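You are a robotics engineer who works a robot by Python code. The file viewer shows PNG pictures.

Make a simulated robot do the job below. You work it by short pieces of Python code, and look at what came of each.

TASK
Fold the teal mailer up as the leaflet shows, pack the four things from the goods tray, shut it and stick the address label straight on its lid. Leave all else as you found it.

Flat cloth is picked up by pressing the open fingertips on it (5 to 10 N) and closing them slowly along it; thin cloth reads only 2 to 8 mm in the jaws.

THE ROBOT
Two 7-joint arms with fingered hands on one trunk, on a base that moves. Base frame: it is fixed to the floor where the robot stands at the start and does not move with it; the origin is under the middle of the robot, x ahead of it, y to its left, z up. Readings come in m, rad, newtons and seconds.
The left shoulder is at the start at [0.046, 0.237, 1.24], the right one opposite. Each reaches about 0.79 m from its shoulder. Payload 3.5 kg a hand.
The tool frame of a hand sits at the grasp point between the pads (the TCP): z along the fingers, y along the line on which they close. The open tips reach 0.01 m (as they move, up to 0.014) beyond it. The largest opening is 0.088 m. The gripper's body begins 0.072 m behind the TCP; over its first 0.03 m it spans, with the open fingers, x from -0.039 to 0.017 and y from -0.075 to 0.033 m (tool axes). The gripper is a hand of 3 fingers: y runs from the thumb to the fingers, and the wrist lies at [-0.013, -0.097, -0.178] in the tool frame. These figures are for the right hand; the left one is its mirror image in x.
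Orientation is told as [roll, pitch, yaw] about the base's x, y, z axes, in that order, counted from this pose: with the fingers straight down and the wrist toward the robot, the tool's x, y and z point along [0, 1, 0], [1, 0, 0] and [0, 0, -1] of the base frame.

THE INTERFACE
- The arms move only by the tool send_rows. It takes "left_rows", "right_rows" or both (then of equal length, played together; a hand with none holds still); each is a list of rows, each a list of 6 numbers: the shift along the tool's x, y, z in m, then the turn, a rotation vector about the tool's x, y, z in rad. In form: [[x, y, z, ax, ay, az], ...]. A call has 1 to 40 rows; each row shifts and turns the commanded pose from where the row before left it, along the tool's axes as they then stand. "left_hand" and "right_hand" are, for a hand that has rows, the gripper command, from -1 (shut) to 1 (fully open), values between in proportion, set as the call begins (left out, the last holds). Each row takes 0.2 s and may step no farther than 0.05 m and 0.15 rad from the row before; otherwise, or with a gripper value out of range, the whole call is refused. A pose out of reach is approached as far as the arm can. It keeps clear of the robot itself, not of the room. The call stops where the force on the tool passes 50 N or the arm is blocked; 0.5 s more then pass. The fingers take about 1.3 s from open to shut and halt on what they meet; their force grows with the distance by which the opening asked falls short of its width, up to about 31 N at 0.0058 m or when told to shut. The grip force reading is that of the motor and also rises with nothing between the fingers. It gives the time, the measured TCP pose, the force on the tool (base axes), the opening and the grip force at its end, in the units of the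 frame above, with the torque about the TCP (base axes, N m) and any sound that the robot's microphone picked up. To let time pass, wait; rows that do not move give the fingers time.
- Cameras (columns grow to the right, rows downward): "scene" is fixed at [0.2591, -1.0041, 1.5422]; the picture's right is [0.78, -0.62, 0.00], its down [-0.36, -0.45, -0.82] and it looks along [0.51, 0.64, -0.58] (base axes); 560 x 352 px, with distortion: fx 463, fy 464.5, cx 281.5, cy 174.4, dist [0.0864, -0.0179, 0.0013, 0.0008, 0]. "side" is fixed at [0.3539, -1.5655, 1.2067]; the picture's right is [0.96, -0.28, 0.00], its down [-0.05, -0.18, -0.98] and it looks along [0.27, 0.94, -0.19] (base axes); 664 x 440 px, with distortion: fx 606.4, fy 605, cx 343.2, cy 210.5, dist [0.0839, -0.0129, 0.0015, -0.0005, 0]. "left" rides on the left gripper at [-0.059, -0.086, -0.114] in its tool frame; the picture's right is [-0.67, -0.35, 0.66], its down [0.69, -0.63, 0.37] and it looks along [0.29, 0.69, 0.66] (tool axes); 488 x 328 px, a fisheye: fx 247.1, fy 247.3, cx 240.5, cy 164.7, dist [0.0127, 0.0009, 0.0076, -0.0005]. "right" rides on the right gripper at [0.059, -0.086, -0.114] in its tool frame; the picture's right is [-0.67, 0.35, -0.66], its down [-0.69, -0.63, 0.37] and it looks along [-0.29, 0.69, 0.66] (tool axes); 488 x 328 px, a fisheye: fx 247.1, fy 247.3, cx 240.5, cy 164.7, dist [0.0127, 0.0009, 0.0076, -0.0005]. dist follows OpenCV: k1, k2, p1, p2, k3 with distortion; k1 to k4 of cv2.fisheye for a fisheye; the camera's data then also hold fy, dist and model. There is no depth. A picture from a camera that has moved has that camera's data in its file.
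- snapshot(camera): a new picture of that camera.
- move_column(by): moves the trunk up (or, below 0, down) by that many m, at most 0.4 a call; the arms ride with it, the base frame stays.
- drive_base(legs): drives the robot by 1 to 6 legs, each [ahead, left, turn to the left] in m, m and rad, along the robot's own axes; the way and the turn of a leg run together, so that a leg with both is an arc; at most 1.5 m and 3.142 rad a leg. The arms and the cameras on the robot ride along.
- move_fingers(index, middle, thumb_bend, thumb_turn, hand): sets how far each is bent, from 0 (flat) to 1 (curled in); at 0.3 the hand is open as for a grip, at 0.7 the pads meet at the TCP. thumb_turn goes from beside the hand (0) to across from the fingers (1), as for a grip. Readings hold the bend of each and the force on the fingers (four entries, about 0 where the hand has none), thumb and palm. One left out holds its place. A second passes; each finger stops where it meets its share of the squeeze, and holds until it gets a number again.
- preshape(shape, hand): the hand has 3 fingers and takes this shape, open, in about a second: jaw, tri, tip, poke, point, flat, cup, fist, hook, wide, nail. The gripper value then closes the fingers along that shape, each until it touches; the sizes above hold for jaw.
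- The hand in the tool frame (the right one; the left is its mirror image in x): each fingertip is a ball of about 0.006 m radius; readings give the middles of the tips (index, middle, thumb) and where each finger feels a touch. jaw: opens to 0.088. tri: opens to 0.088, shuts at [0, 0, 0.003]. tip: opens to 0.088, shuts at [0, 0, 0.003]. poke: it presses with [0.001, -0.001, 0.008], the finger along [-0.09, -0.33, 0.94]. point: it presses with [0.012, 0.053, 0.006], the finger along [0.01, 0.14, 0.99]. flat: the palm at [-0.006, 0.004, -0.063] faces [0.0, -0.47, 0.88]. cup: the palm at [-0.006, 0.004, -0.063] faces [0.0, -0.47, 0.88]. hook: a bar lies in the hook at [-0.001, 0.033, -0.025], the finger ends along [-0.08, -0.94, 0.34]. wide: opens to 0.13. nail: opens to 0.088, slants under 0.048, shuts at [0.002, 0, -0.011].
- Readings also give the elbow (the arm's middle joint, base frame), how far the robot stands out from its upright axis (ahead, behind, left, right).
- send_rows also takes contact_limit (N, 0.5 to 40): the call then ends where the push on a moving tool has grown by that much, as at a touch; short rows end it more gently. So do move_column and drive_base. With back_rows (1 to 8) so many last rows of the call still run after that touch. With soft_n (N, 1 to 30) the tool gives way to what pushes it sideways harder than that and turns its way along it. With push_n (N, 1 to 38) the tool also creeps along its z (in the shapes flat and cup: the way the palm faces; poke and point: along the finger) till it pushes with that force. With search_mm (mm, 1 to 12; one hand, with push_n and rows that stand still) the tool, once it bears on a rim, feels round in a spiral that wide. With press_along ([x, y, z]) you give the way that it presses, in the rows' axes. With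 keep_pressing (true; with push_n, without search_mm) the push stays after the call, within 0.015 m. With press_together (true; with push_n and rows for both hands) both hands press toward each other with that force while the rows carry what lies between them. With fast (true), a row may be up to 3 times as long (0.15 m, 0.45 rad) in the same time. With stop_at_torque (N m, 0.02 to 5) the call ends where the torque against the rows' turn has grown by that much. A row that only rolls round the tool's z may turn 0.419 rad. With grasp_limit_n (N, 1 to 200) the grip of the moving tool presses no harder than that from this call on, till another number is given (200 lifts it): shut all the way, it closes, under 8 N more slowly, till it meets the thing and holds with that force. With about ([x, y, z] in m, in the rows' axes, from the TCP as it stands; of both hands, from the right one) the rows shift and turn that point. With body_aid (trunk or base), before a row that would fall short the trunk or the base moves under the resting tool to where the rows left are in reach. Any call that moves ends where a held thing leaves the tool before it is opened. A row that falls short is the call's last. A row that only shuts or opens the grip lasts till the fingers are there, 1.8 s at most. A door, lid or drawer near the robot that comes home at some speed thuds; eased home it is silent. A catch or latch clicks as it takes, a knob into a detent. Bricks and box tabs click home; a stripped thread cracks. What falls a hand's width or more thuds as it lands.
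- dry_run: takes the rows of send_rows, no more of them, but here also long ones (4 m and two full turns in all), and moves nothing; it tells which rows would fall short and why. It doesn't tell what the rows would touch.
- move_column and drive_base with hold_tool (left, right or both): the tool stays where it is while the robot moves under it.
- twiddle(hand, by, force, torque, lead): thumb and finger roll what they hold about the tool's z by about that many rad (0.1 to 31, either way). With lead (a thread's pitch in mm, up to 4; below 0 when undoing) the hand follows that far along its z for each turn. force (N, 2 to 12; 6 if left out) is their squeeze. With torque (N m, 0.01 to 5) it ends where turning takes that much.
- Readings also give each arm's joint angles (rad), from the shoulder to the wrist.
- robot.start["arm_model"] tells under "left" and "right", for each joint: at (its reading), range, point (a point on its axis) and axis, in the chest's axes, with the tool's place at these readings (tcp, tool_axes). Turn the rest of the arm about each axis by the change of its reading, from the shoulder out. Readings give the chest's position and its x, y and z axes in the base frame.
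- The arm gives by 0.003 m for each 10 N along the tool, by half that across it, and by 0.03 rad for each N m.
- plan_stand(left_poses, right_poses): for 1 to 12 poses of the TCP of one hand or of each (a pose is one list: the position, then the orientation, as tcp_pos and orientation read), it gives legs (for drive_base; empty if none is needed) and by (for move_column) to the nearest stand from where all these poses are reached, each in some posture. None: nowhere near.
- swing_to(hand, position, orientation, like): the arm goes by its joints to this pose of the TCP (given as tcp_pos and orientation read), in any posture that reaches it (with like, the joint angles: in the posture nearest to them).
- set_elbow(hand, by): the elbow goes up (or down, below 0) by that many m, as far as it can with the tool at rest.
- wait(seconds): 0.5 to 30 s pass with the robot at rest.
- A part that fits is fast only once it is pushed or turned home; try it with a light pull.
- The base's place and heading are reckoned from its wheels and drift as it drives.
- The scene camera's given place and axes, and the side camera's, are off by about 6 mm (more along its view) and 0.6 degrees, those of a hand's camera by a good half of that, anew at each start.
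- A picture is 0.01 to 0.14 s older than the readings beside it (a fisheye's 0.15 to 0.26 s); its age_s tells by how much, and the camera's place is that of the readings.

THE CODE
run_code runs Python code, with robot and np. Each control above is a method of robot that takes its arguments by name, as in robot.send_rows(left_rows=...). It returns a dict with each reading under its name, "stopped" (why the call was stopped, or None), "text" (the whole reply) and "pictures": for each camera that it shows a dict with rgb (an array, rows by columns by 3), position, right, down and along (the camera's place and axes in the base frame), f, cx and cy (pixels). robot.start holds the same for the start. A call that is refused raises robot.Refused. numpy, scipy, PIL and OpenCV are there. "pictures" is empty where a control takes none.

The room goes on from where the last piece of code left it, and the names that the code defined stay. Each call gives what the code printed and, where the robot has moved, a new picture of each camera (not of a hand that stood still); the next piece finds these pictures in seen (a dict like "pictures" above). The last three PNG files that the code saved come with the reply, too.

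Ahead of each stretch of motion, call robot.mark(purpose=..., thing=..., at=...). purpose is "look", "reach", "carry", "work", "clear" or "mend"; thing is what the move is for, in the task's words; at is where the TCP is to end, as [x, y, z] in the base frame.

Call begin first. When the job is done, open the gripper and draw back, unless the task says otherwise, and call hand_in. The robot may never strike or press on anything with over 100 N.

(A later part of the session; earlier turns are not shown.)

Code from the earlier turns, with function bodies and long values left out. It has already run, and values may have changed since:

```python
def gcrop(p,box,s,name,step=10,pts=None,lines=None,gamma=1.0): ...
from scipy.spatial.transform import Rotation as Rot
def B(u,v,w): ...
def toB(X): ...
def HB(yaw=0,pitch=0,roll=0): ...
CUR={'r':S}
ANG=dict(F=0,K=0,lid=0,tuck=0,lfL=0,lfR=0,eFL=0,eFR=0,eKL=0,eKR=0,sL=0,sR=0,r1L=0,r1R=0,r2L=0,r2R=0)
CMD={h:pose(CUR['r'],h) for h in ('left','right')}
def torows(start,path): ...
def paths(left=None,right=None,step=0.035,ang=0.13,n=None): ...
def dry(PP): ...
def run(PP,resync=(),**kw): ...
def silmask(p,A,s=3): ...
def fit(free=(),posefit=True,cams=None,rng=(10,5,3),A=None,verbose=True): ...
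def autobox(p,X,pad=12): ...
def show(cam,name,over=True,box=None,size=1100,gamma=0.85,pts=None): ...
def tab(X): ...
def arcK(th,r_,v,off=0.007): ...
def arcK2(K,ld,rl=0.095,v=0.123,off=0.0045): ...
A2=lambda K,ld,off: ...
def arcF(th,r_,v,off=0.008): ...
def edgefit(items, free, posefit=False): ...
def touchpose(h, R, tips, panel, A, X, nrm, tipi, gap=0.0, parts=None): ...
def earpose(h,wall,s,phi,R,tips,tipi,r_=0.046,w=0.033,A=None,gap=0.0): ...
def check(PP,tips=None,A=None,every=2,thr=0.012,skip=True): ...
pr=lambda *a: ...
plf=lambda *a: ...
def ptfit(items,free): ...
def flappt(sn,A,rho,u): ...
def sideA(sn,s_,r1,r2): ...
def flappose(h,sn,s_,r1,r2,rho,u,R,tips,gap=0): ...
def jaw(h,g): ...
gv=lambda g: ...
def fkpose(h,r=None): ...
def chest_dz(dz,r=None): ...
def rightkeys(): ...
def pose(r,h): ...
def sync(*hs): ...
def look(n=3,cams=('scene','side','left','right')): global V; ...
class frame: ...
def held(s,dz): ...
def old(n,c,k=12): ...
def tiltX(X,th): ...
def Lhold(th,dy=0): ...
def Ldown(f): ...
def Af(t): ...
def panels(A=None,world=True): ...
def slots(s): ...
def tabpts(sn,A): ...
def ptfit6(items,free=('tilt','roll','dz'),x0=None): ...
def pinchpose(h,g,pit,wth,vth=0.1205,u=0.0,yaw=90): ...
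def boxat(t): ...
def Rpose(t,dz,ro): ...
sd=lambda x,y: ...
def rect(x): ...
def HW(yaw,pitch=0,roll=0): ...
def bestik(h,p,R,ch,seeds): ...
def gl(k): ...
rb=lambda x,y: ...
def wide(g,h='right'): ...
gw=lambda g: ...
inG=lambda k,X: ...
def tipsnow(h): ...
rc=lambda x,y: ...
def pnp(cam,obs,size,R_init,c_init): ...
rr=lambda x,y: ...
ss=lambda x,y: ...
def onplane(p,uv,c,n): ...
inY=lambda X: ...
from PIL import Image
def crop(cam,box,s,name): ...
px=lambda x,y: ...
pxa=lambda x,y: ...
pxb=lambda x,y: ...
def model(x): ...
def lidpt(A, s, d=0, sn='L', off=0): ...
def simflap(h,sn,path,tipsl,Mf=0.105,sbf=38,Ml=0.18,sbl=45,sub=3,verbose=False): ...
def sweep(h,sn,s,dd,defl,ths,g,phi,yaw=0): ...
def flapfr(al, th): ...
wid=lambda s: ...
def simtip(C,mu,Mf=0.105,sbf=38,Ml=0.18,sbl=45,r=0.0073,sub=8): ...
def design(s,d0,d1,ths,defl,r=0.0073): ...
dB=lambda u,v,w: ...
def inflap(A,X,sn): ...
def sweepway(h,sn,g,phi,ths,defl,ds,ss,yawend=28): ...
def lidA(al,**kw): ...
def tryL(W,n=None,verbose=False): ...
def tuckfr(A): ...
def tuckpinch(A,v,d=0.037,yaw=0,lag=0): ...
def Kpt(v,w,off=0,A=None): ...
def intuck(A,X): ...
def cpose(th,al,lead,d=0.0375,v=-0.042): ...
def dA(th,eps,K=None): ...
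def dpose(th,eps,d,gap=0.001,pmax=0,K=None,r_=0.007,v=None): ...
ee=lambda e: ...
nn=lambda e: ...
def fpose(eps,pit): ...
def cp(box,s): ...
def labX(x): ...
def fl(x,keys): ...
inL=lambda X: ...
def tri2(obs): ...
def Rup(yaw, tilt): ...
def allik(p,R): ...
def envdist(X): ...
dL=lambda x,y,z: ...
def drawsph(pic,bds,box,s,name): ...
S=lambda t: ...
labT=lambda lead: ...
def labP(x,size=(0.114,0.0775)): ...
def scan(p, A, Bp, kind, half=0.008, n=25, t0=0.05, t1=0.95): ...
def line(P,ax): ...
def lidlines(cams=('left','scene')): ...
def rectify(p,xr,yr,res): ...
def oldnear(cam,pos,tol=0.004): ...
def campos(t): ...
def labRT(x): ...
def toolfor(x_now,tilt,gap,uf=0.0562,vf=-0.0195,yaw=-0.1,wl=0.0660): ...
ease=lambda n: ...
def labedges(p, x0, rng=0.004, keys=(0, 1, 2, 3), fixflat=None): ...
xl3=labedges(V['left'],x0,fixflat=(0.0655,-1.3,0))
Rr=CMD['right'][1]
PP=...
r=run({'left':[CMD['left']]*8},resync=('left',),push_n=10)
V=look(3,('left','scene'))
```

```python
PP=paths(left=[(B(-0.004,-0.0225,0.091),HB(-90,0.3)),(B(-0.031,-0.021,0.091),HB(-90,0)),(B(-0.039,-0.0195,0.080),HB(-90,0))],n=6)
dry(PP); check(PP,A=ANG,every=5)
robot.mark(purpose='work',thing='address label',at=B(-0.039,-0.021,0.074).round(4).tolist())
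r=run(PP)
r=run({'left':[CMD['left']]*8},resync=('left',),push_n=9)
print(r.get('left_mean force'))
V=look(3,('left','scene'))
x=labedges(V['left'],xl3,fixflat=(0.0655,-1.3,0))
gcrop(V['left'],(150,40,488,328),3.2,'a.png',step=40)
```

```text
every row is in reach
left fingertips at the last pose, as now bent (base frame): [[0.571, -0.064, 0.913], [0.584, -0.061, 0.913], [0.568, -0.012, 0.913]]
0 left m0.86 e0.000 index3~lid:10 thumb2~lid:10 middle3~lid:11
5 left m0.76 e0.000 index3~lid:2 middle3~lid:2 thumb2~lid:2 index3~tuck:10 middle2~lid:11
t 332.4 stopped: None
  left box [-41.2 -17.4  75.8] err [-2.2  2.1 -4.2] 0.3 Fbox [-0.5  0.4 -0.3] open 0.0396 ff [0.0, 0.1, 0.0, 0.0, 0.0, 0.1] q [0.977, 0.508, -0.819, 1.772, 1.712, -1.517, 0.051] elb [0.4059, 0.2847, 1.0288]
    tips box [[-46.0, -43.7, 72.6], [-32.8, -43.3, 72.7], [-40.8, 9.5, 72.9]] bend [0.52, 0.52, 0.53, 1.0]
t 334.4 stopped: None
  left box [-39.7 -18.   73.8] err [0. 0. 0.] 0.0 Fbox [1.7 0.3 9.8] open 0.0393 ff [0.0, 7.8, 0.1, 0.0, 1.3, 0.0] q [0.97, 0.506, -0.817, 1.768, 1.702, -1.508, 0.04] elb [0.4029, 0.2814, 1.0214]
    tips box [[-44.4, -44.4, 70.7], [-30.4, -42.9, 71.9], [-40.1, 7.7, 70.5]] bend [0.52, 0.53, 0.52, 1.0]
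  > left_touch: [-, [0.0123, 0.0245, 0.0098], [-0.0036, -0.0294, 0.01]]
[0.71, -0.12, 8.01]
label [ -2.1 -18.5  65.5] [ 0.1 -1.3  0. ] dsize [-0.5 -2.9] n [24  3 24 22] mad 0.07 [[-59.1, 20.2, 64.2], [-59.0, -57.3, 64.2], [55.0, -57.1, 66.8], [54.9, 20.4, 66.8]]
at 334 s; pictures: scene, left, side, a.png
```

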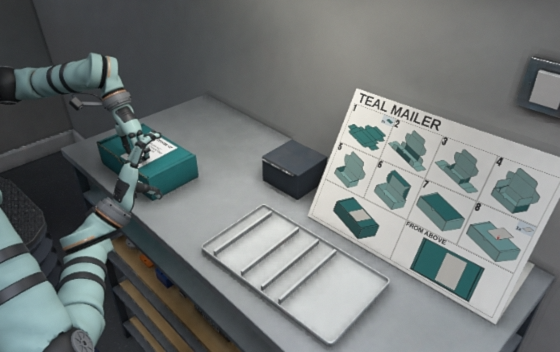

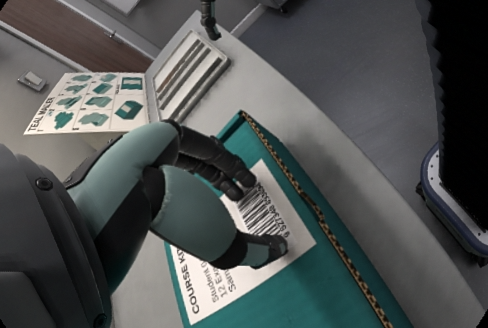

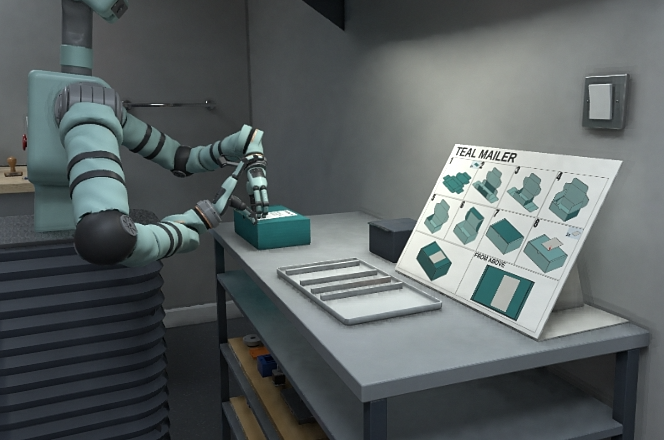

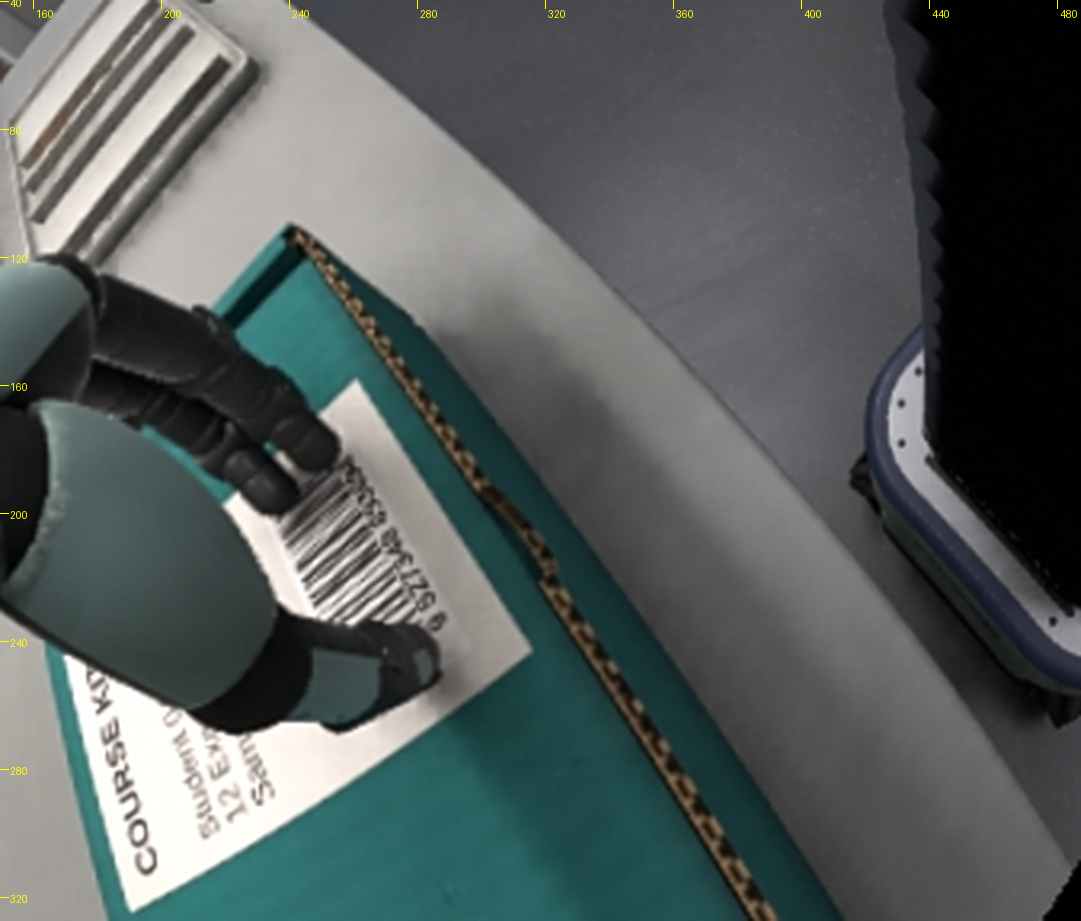

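```python
V0=dict(V); r0=CUR['r']
p0,R_=CMD['left']
PP={'left':[(p0,R_)]*2+[(p0+dB(0.0015*k,0,0),R_) for k in range(1,5)]}
robot.mark(purpose='work',thing='address label',at=B(0.04,-0.021,0.077).round(4).tolist())
r=run(PP,resync=('left',),push_n=5)
V=look(3,('left','scene'))
x=labedges(V['left'],np.r_[-0.002,-0.0185,0.0655,0.1,-1.3,0],fixflat=(0.0655,-1.3,0))
a=gcrop(V0['left'],(150,100,400,328),2.6,'a.png',step=20); b_=gcrop(V['left'],(150,100,400,328),2.6,'a.png',step=20)
im=Image.new('RGB',(a.width*2,a.height)); im.paste(a,(0,0)); im.paste(b_,(a.width,0)); im.save('a.png')
import cv2
def shift(A,Bi,box):
    a=cv2.cvtColor(A.astype(np.uint8),cv2.COLOR_RGB2GRAY).astype(np.float32); b=cv2.cvtColor(Bi.astype(np.uint8),cv2.COLOR_RGB2GRAY).astype(np.float32)
    up=lambda z:cv2.resize(z,None,fx=8,fy=8,interpolation=cv2.INTER_CUBIC)
    x0,y0,x1,y1=box; m=12
    t=up(a[y0:y1,x0:x1]); s=up(b[y0-m:y1+m,x0-m:x1+m]); R=cv2.matchTemplate(s,t,cv2.TM_CCOEFF_NORMED); j,i=np.unravel_index(R.argmax(),R.shape); return (i/8-m,j/8-m,round(float(R.max()),3))
for nm,bx in (('label corner L',(305,233,323,252)),('label corner R',(253,152,269,166)),('box corner',(232,103,252,124)),('notch',(296,186,330,226))):
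    print(nm,shift(V0['left']['rgb'],V['left']['rgb'],bx))
lidlines(('scene',))
```

```text
t 336.1 stopped: None
  left box [-34.8 -17.8  74.9] err [0. 0. 0.] 0.0 Fbox [-1.8  0.3  3.5] open 0.0405 ff [0.1, 4.2, 0.1, 0.1, 0.0, 0.0] q [0.981, 0.503, -0.815, 1.744, 1.719, -1.51, 0.024] elb [0.4054, 0.284, 1.0257]
    tips box [[-39.7, -44.2, 71.7], [-25.5, -45.4, 71.6], [-34.9, 10.1, 72.5]] bend [0.52, 0.5, 0.51, 1.0]
  > left_touch: [-, [0.0127, 0.0255, 0.0099], -]
label [ -1.  -18.6  65.5] [ 0.28 -1.3   0.  ] dsize [-0.8 -2.8] n [24  4 22 23] mad 0.08 [[-58.1, 19.9, 64.2], [-57.8, -57.6, 64.2], [56.2, -57.1, 66.8], [55.8, 20.4, 66.8]]
label corner L (np.float64(5.5), np.float64(-4.625), 0.998)
label corner R (np.float64(3.625), np.float64(-3.5), 0.994)
box corner (np.float64(2.875), np.float64(-2.5), 0.99)
notch (np.float64(5.0), np.float64(-4.375), 0.96)
scene back edge {'at0': np.float64(59.0), 'yaw': np.float64(3.76), 'n': 13, 'mad': 1.46}
scene right foot {'at0': np.float64(-113.5), 'yaw': np.float64(0.11), 'n': 20, 'mad': 0.27}
scene front foot {'at0': np.float64(-66.1), 'yaw': np.float64(-0.17), 'n': 6, 'mad': 0.08}
at 336 s; pictures: scene, left, side, a.png
```

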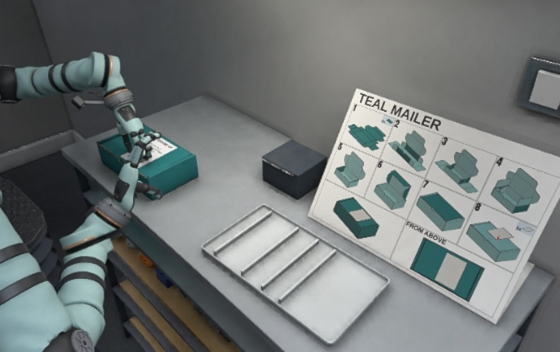

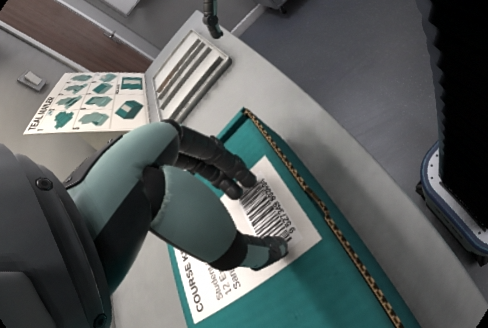

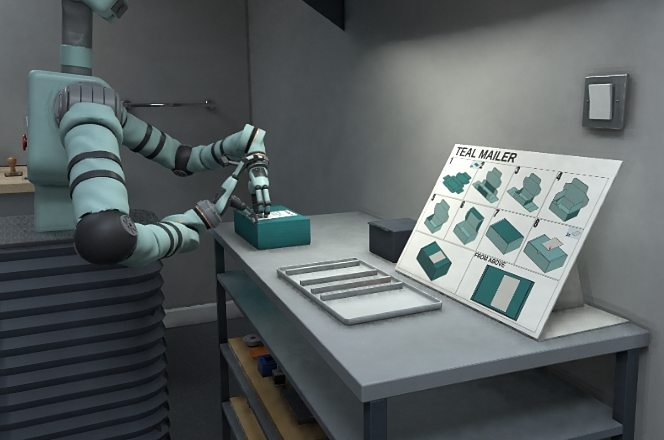

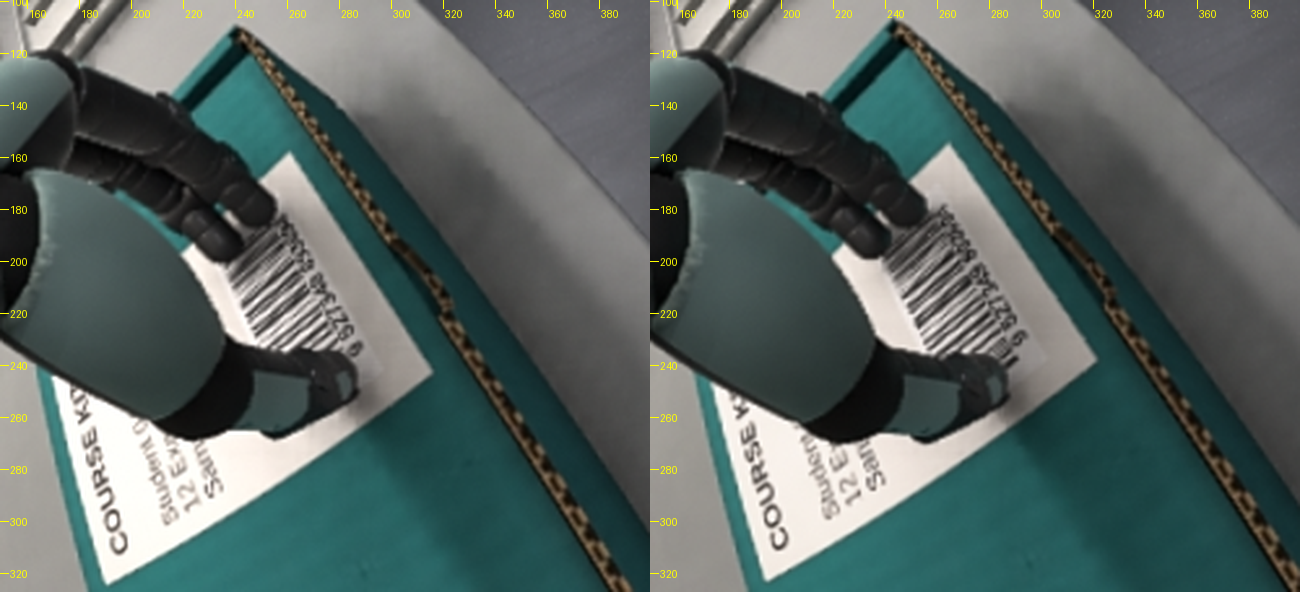

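```python
p0,R_=CMD['left']
N=12
s=np.linspace(0,1,N+1)[1:]; s=0.5*s+0.5*(3*s**2-2*s**3)
from scipy.spatial.transform import Slerp
sl=Slerp([0,1],Rot.from_matrix([R_,HB(-90,-0.6)]))
PP={'left':[(p0+dB(0.072*k,-0.002*k,0.0018*k),sl(min(1,3*k)).as_matrix()) for k in s]}
PP['left']+= [PP['left'][-1]]*2
dry(PP)
robot.mark(purpose='work',thing='address label',at=PP['left'][-1][0].round(4).tolist())
r=run(PP,resync=('left',),push_n=6)
V=look(3,('left','scene'))
x=labedges(V['left'],np.r_[-0.001,-0.0195,0.0655,0.1,-1.3,0],fixflat=(0.0655,-1.3,0))
gcrop(V['left'],(200,40,488,328),3.6,'a.png',step=40)
lidlines(('scene',))
```

```text
every row is in reach
left fingertips at the last pose, as now bent (base frame): [[0.648, -0.054, 0.913], [0.662, -0.053, 0.912], [0.645, -0.001, 0.913]]
t 339.1 stopped: None
  left box [ 36.9 -19.4  76.8] err [0. 0. 0.] 0.0 Fbox [-3.4  0.4  6.5] open 0.04 ff [0.0, 5.6, 0.0, 0.0, 0.9, 0.0] q [1.087, 0.421, -0.77, 1.401, 1.805, -1.513, -0.201] elb [0.4307, 0.2565, 1.0432]
    tips box [[32.2, -45.8, 73.8], [45.6, -45.7, 73.5], [36.7, 8.5, 74.3]] bend [0.52, 0.52, 0.51, 1.0]
  > left_touch: [-, [0.0122, 0.0247, 0.0104], [-0.0035, -0.0301, 0.0105]]
label [ -0.4 -19.3  65.5] [ 0.35 -1.3   0.  ] dsize [-1.4 -2.4] n [24 20 12 24] mad 0.09 [[-57.6, 19.1, 64.2], [-57.1, -58.4, 64.2], [56.8, -57.7, 66.8], [56.4, 19.8, 66.8]]
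scene right foot {'at0': np.float64(-113.6), 'yaw': np.float64(0.22), 'n': 20, 'mad': 0.17}
scene front foot {'at0': np.float64(-67.0), 'yaw': np.float64(-0.93), 'n': 6, 'mad': 0.13}
at 339 s; pictures: scene, left, side, a.png
```

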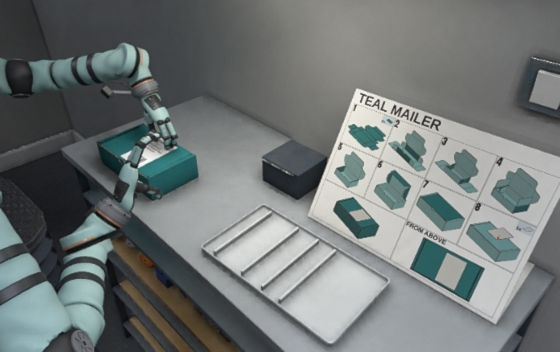

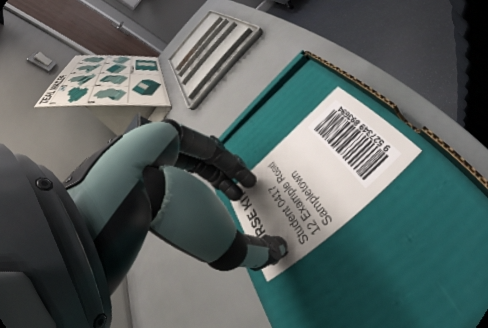

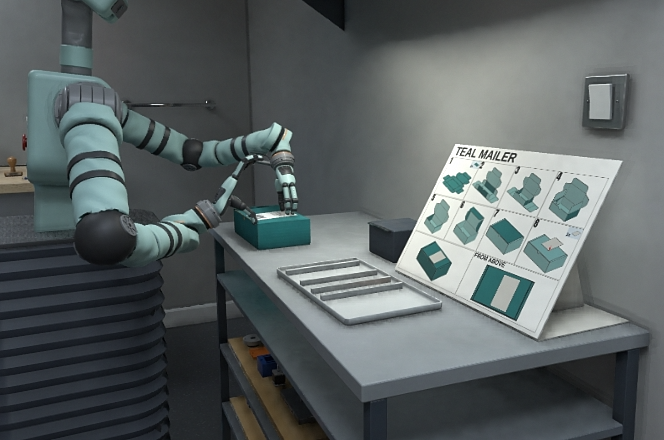

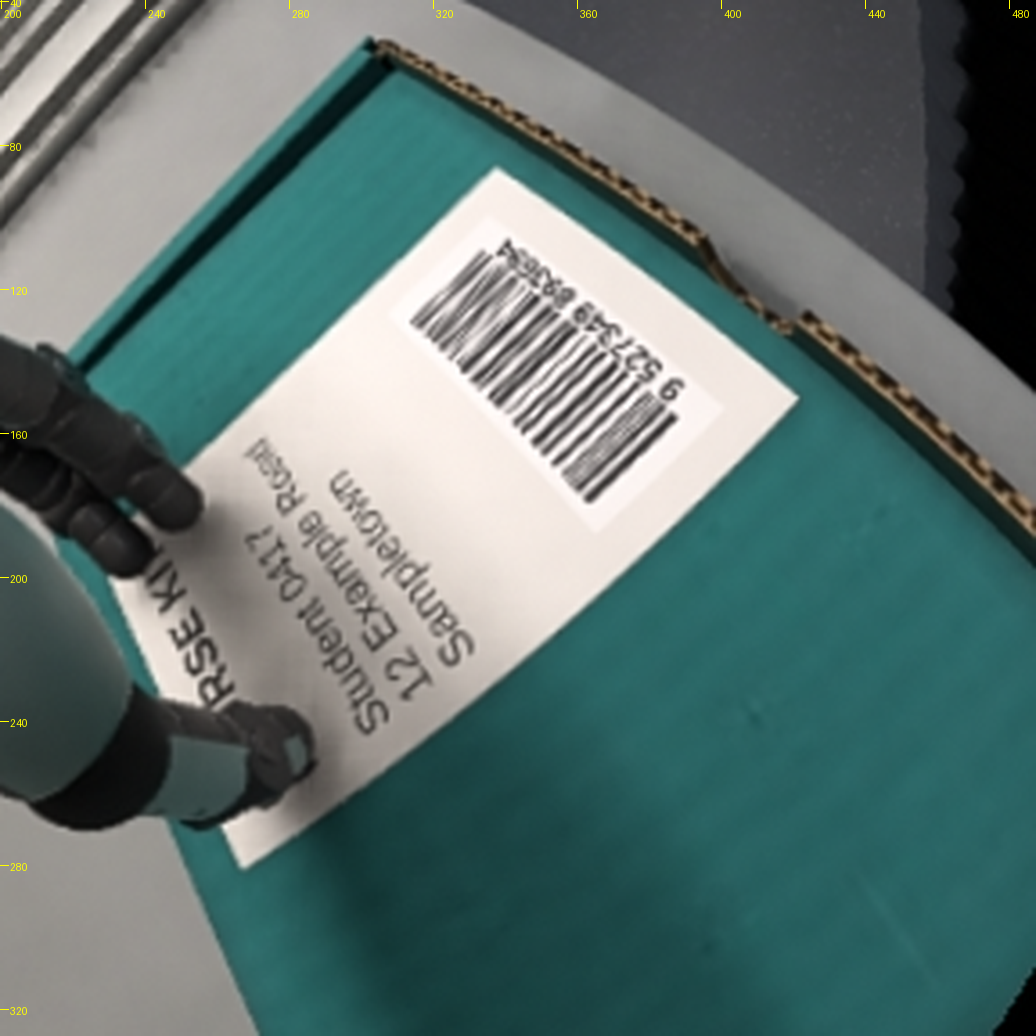

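```python
p0,R_=CMD['left']
PP=paths(left=[(p0+dB(0,0.002,0.03),R_),(B(0.035,0.05,0.16),HB(-88,-5)),(B(0.03,0.17,0.21),HB(-85,-10))],step=0.032)
print([(toB(p)*1000).round(0).tolist() for p,_ in PP['left']])
dry(PP); check(PP,tips={'left':jaw('left',0.088)},A=ANG,every=2,thr=0.02)
res=robot.dry_run(left_rows=torows(CMD['left'],PP['left']))['text']
if res.startswith('every row is in reach'):
    robot.mark(purpose='clear',thing='teal mailer',at=PP['left'][-1][0].round(4).tolist())
    r=run(PP,left_hand=1.0)
    V=look(4)
    gcrop(V['left'],(0,0,488,328),2.3,'a.png',step=40)
    gcrop(V['scene'],(70,90,230,220),6,'b.png',step=20)
    gcrop(V['side'],(200,170,340,270),7,'c.png',step=20)
```

```text
[[37.0, -17.0, 107.0], [37.0, -2.0, 130.0], [36.0, 28.0, 148.0], [35.0, 56.0, 163.0], [34.0, 83.0, 178.0], [33.0, 111.0, 190.0], [31.0, 140.0, 201.0], [30.0, 170.0, 210.0]]
every row is in reach
left fingertips at the last pose, as now bent (base frame): [[0.614, 0.132, 1.05], [0.628, 0.135, 1.05], [0.606, 0.184, 1.042]]
0 left m0.85 e0.000 
2 left m0.88 e0.000 
4 left m0.75 e0.000 
6 left m0.62 e0.000 
7 left m0.54 e0.000 
t 341.3 stopped: None
  left box [ 29.3 169.3 207.7] err [-0.7 -0.7 -2.3] 0.5 Fbox [ 0.1 -0.9  0.6] open 0.0829 ff [0.1, 0.0, 0.1, 0.0, 0.0, 0.1] q [0.948, 0.953, -0.431, 1.693, 2.306, -1.655, -0.218] elb [0.3495, 0.3953, 1.0946]
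    tips box [[29.7, 120.5, 213.9], [42.8, 120.7, 213.3], [24.5, 218.4, 198.1]] bend [0.3, 0.3, 0.34, 0.97]
at 341 s; pictures: scene, left, side, a.png, b.png, c.png
```

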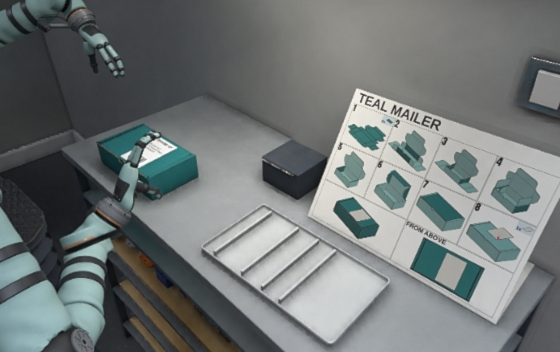

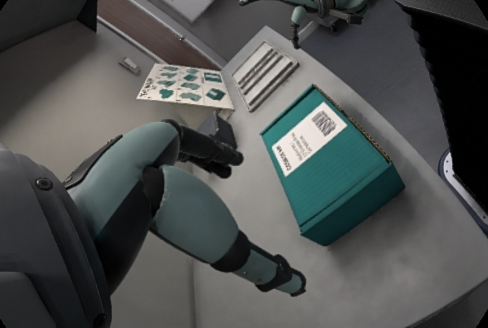

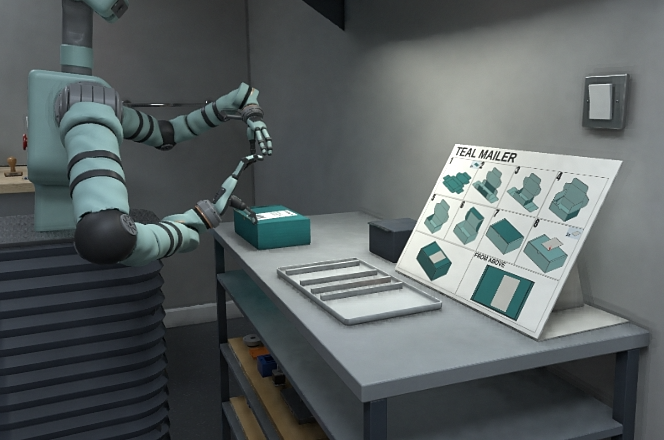

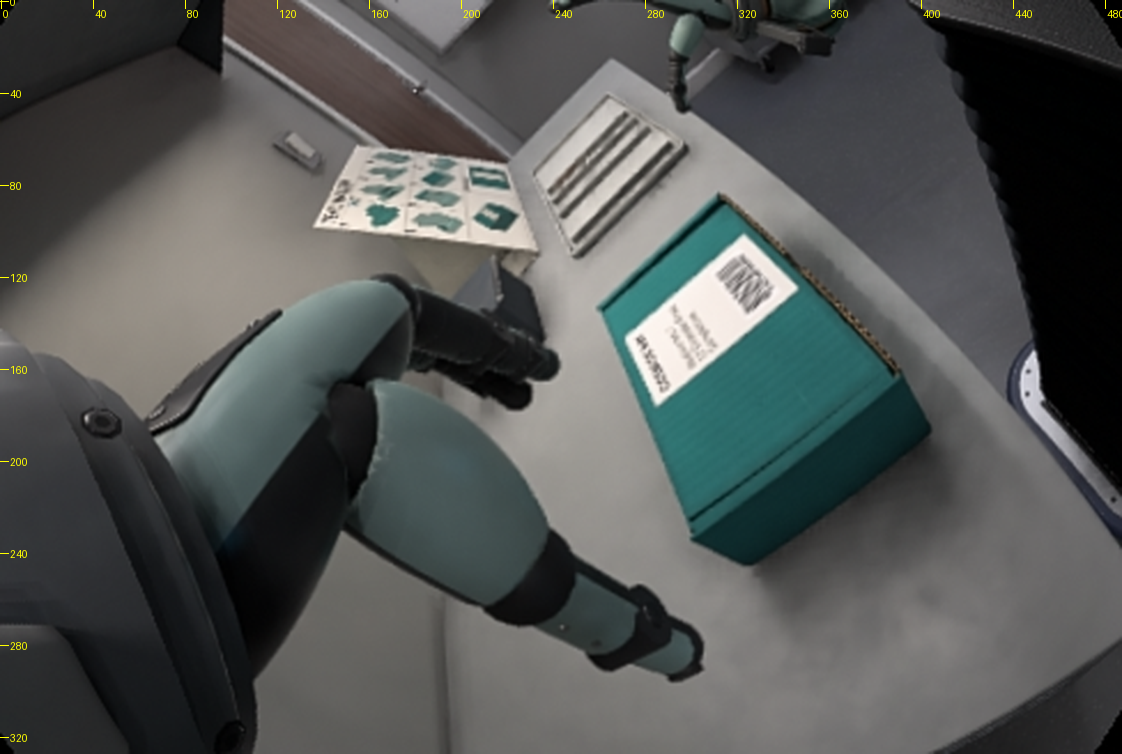

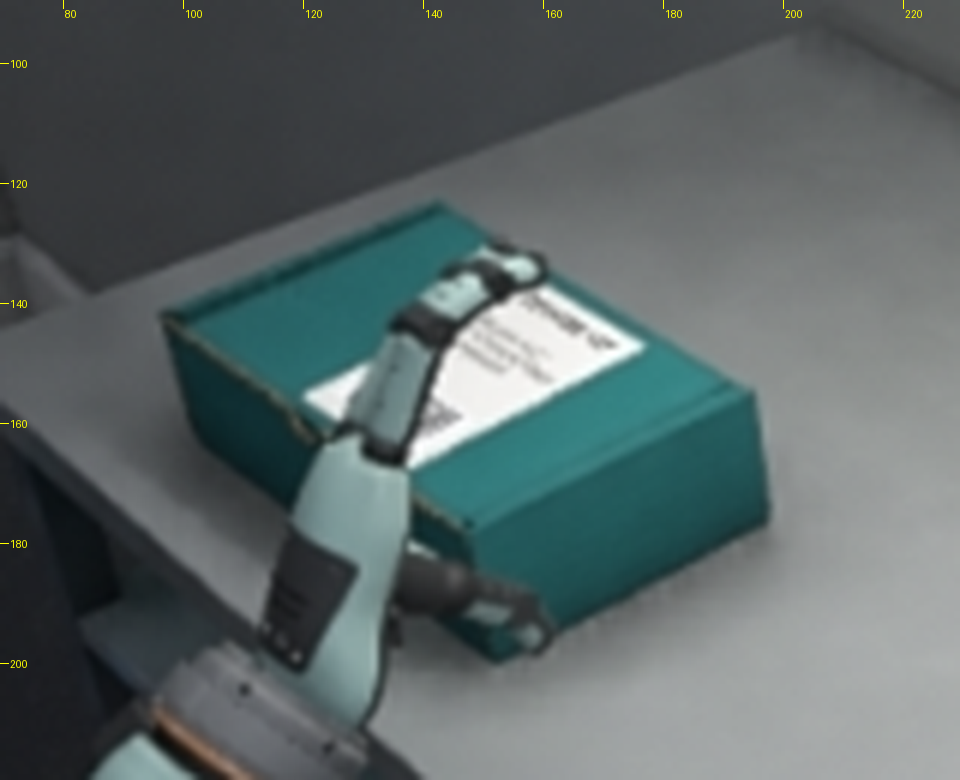

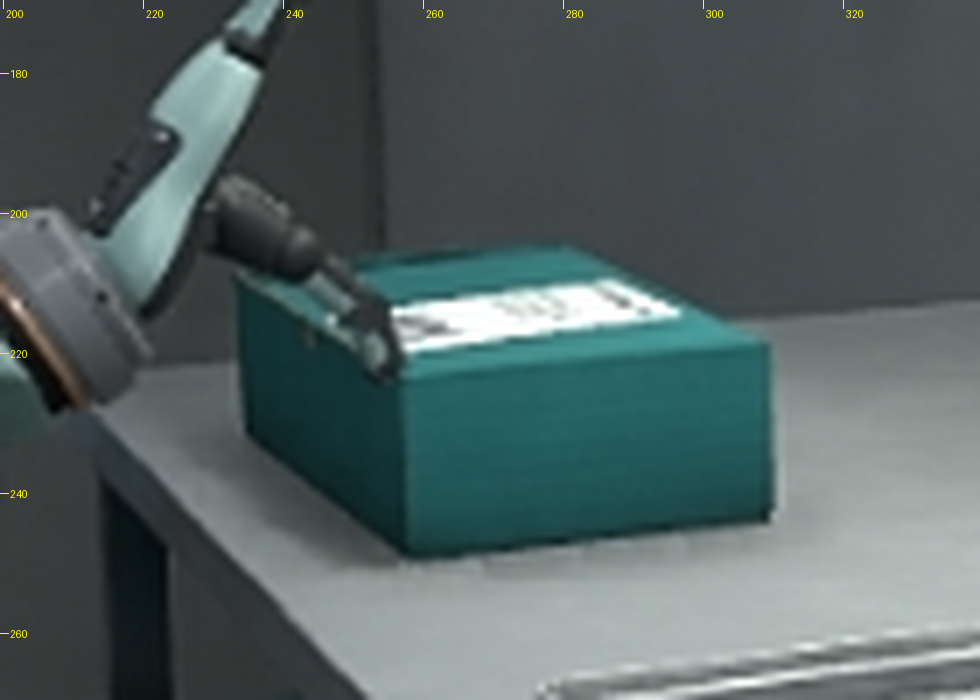

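```python
x=labedges(V['left'],np.r_[-0.001,-0.0195,0.0655,0.1,-1.3,0],fixflat=(0.0655,-1.3,0))
lidlines(('left',))
S0=robot.start['pictures']['scene']['rgb']; S1=V['scene']['rgb']
im=Image.fromarray(np.vstack([S0,S1]).astype(np.uint8)).resize((1008,1267),Image.LANCZOS); im.save('a.png')
gcrop(V['scene'],(190,190,400,352),5,'b.png',step=20)
gcrop(V['left'],(220,30,420,255),5,'c.png',step=20)
for nm,bx in (('tray',(370,265,392,295)),('dispenser',(262,160,300,200)),('leaflet',(350,88,440,128))): print(nm,shift(S0,S1,bx))
```

```text
label [  1.2 -21.2  65.5] [ 0.02 -1.3   0.  ] dsize [-0.  -1.3] n [24 14 17 24] mad 0.09 [[-55.8, 17.5, 64.2], [-55.8, -60.0, 64.2], [58.2, -60.0, 66.8], [58.1, 17.5, 66.8]]
left left gap {'at0': np.float64(100.3), 'yaw': np.float64(-0.21), 'n': 8, 'mad': 0.09}
left back edge {'at0': np.float64(66.7), 'yaw': np.float64(-0.6), 'n': 25, 'mad': 0.55}
left front gap {'at0': np.float64(-63.0), 'yaw': np.float64(0.02), 'n': 25, 'mad': 0.1}
left left foot {'at0': np.float64(110.4), 'yaw': np.float64(-0.36), 'n': 25, 'mad': 0.1}
tray (np.float64(11.375), np.float64(7.375), 0.501)
dispenser (np.float64(9.875), np.float64(-2.25), 0.682)
leaflet (np.float64(0.0), np.float64(0.0), 0.999)
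at 341 s; pictures: a.png, b.png, c.png
```

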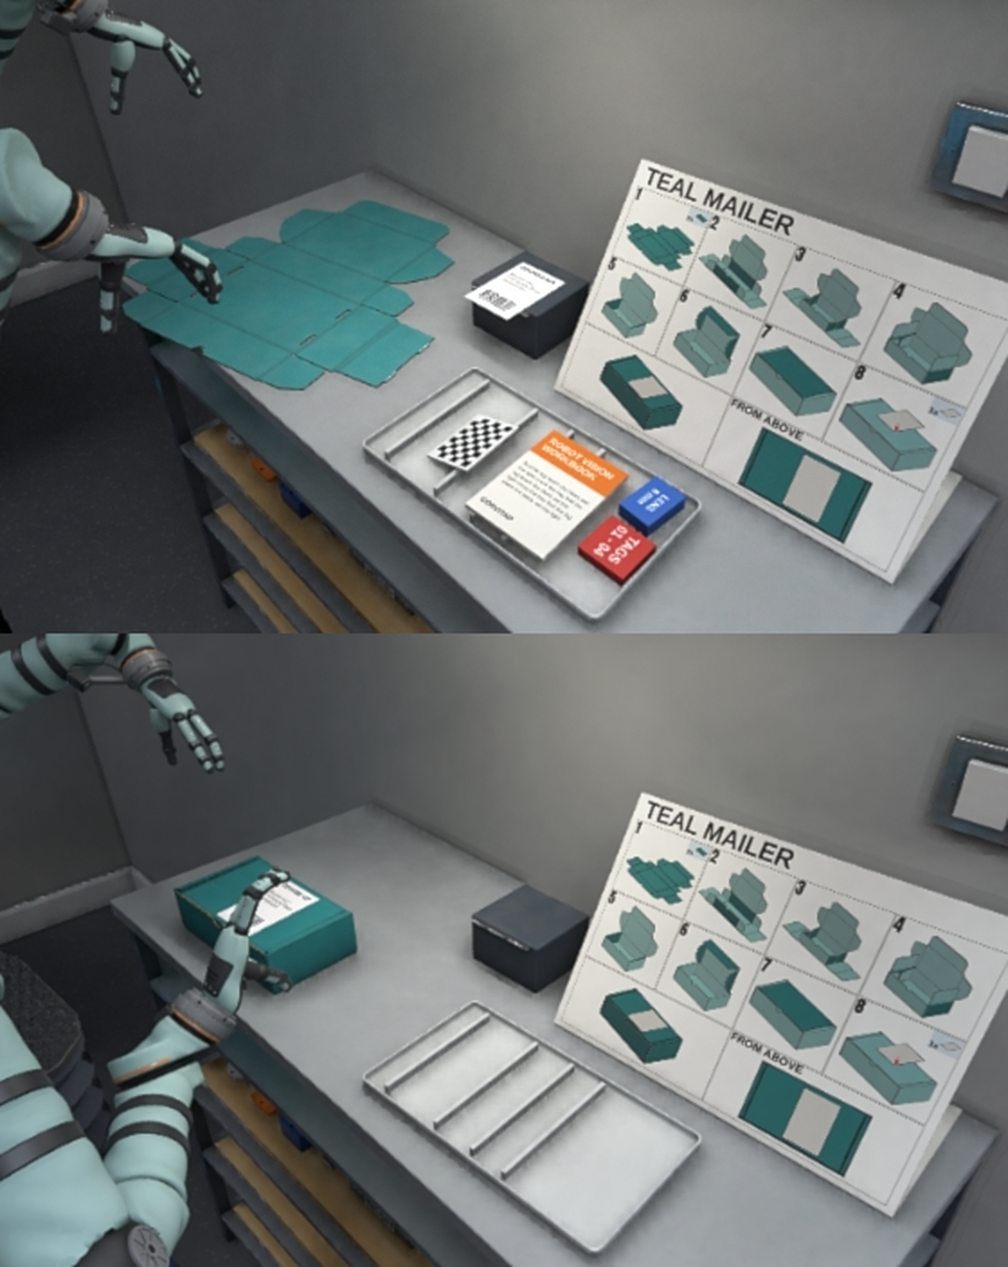

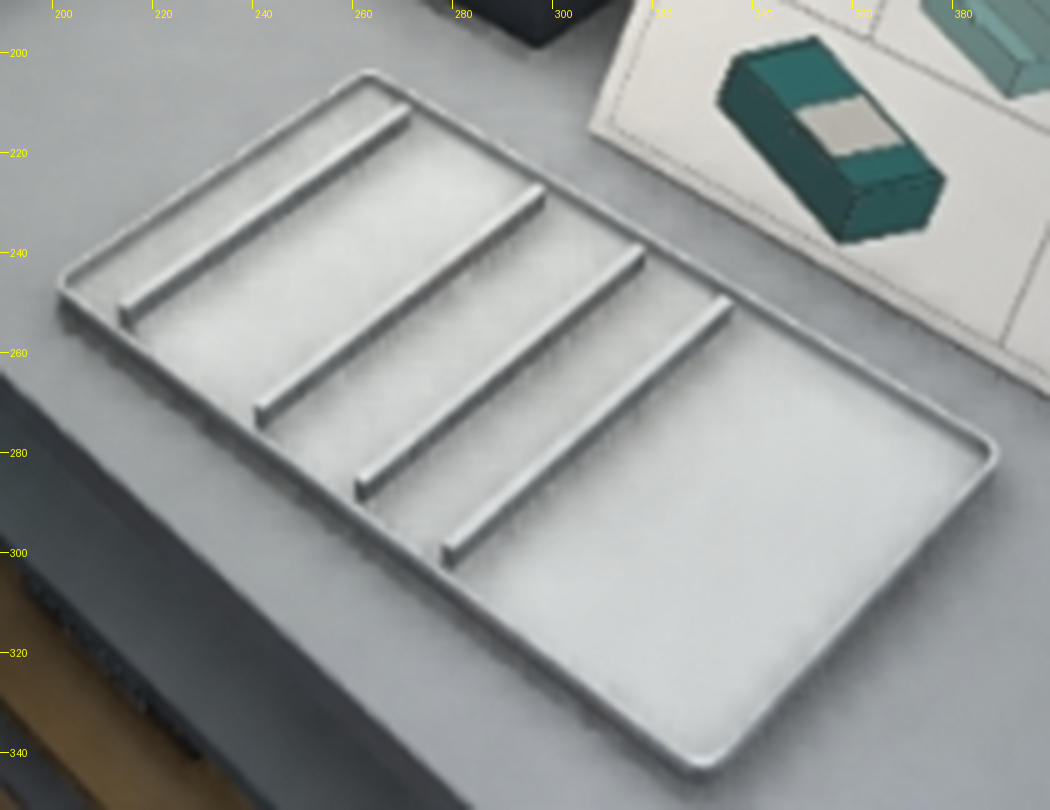

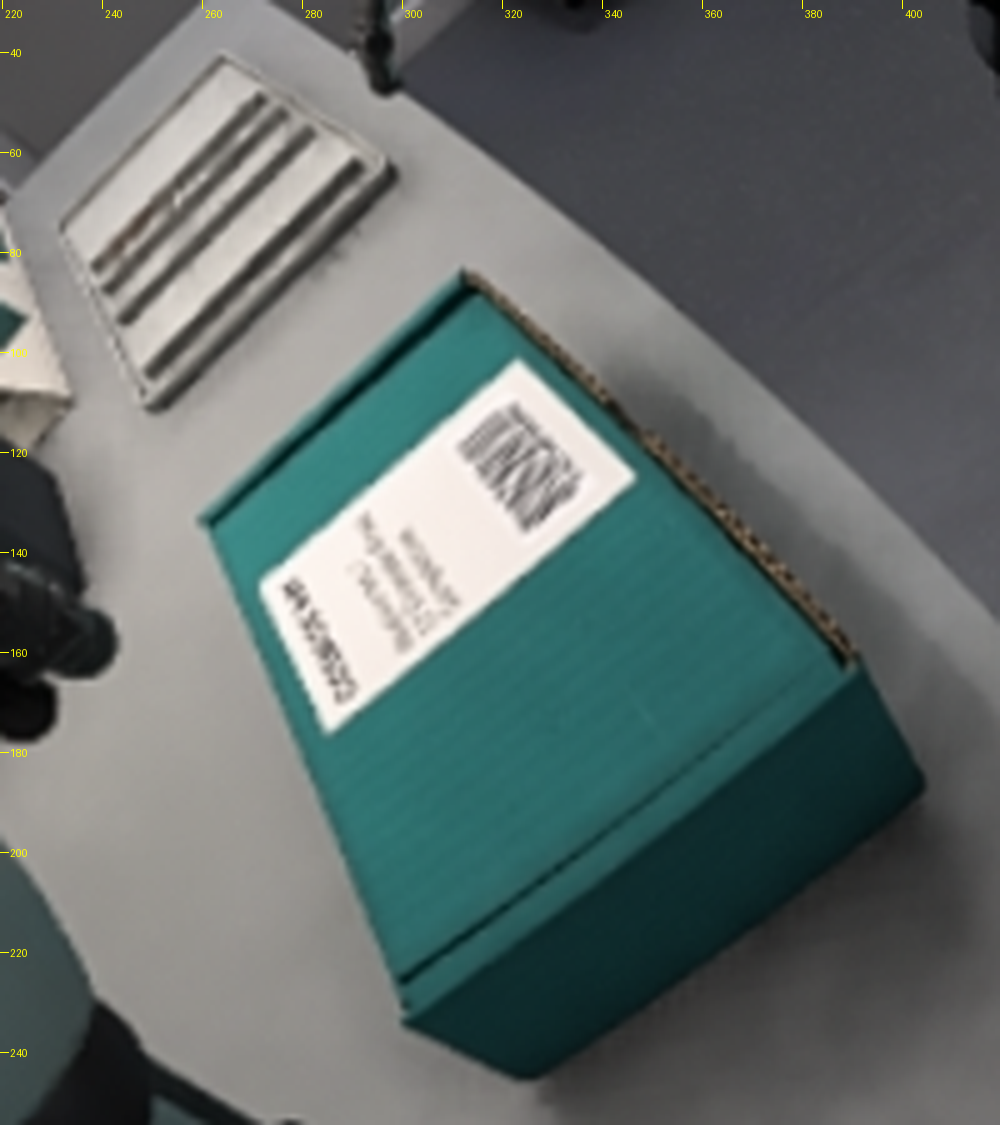

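Request:
hand_in()

```text
Handed in.
```

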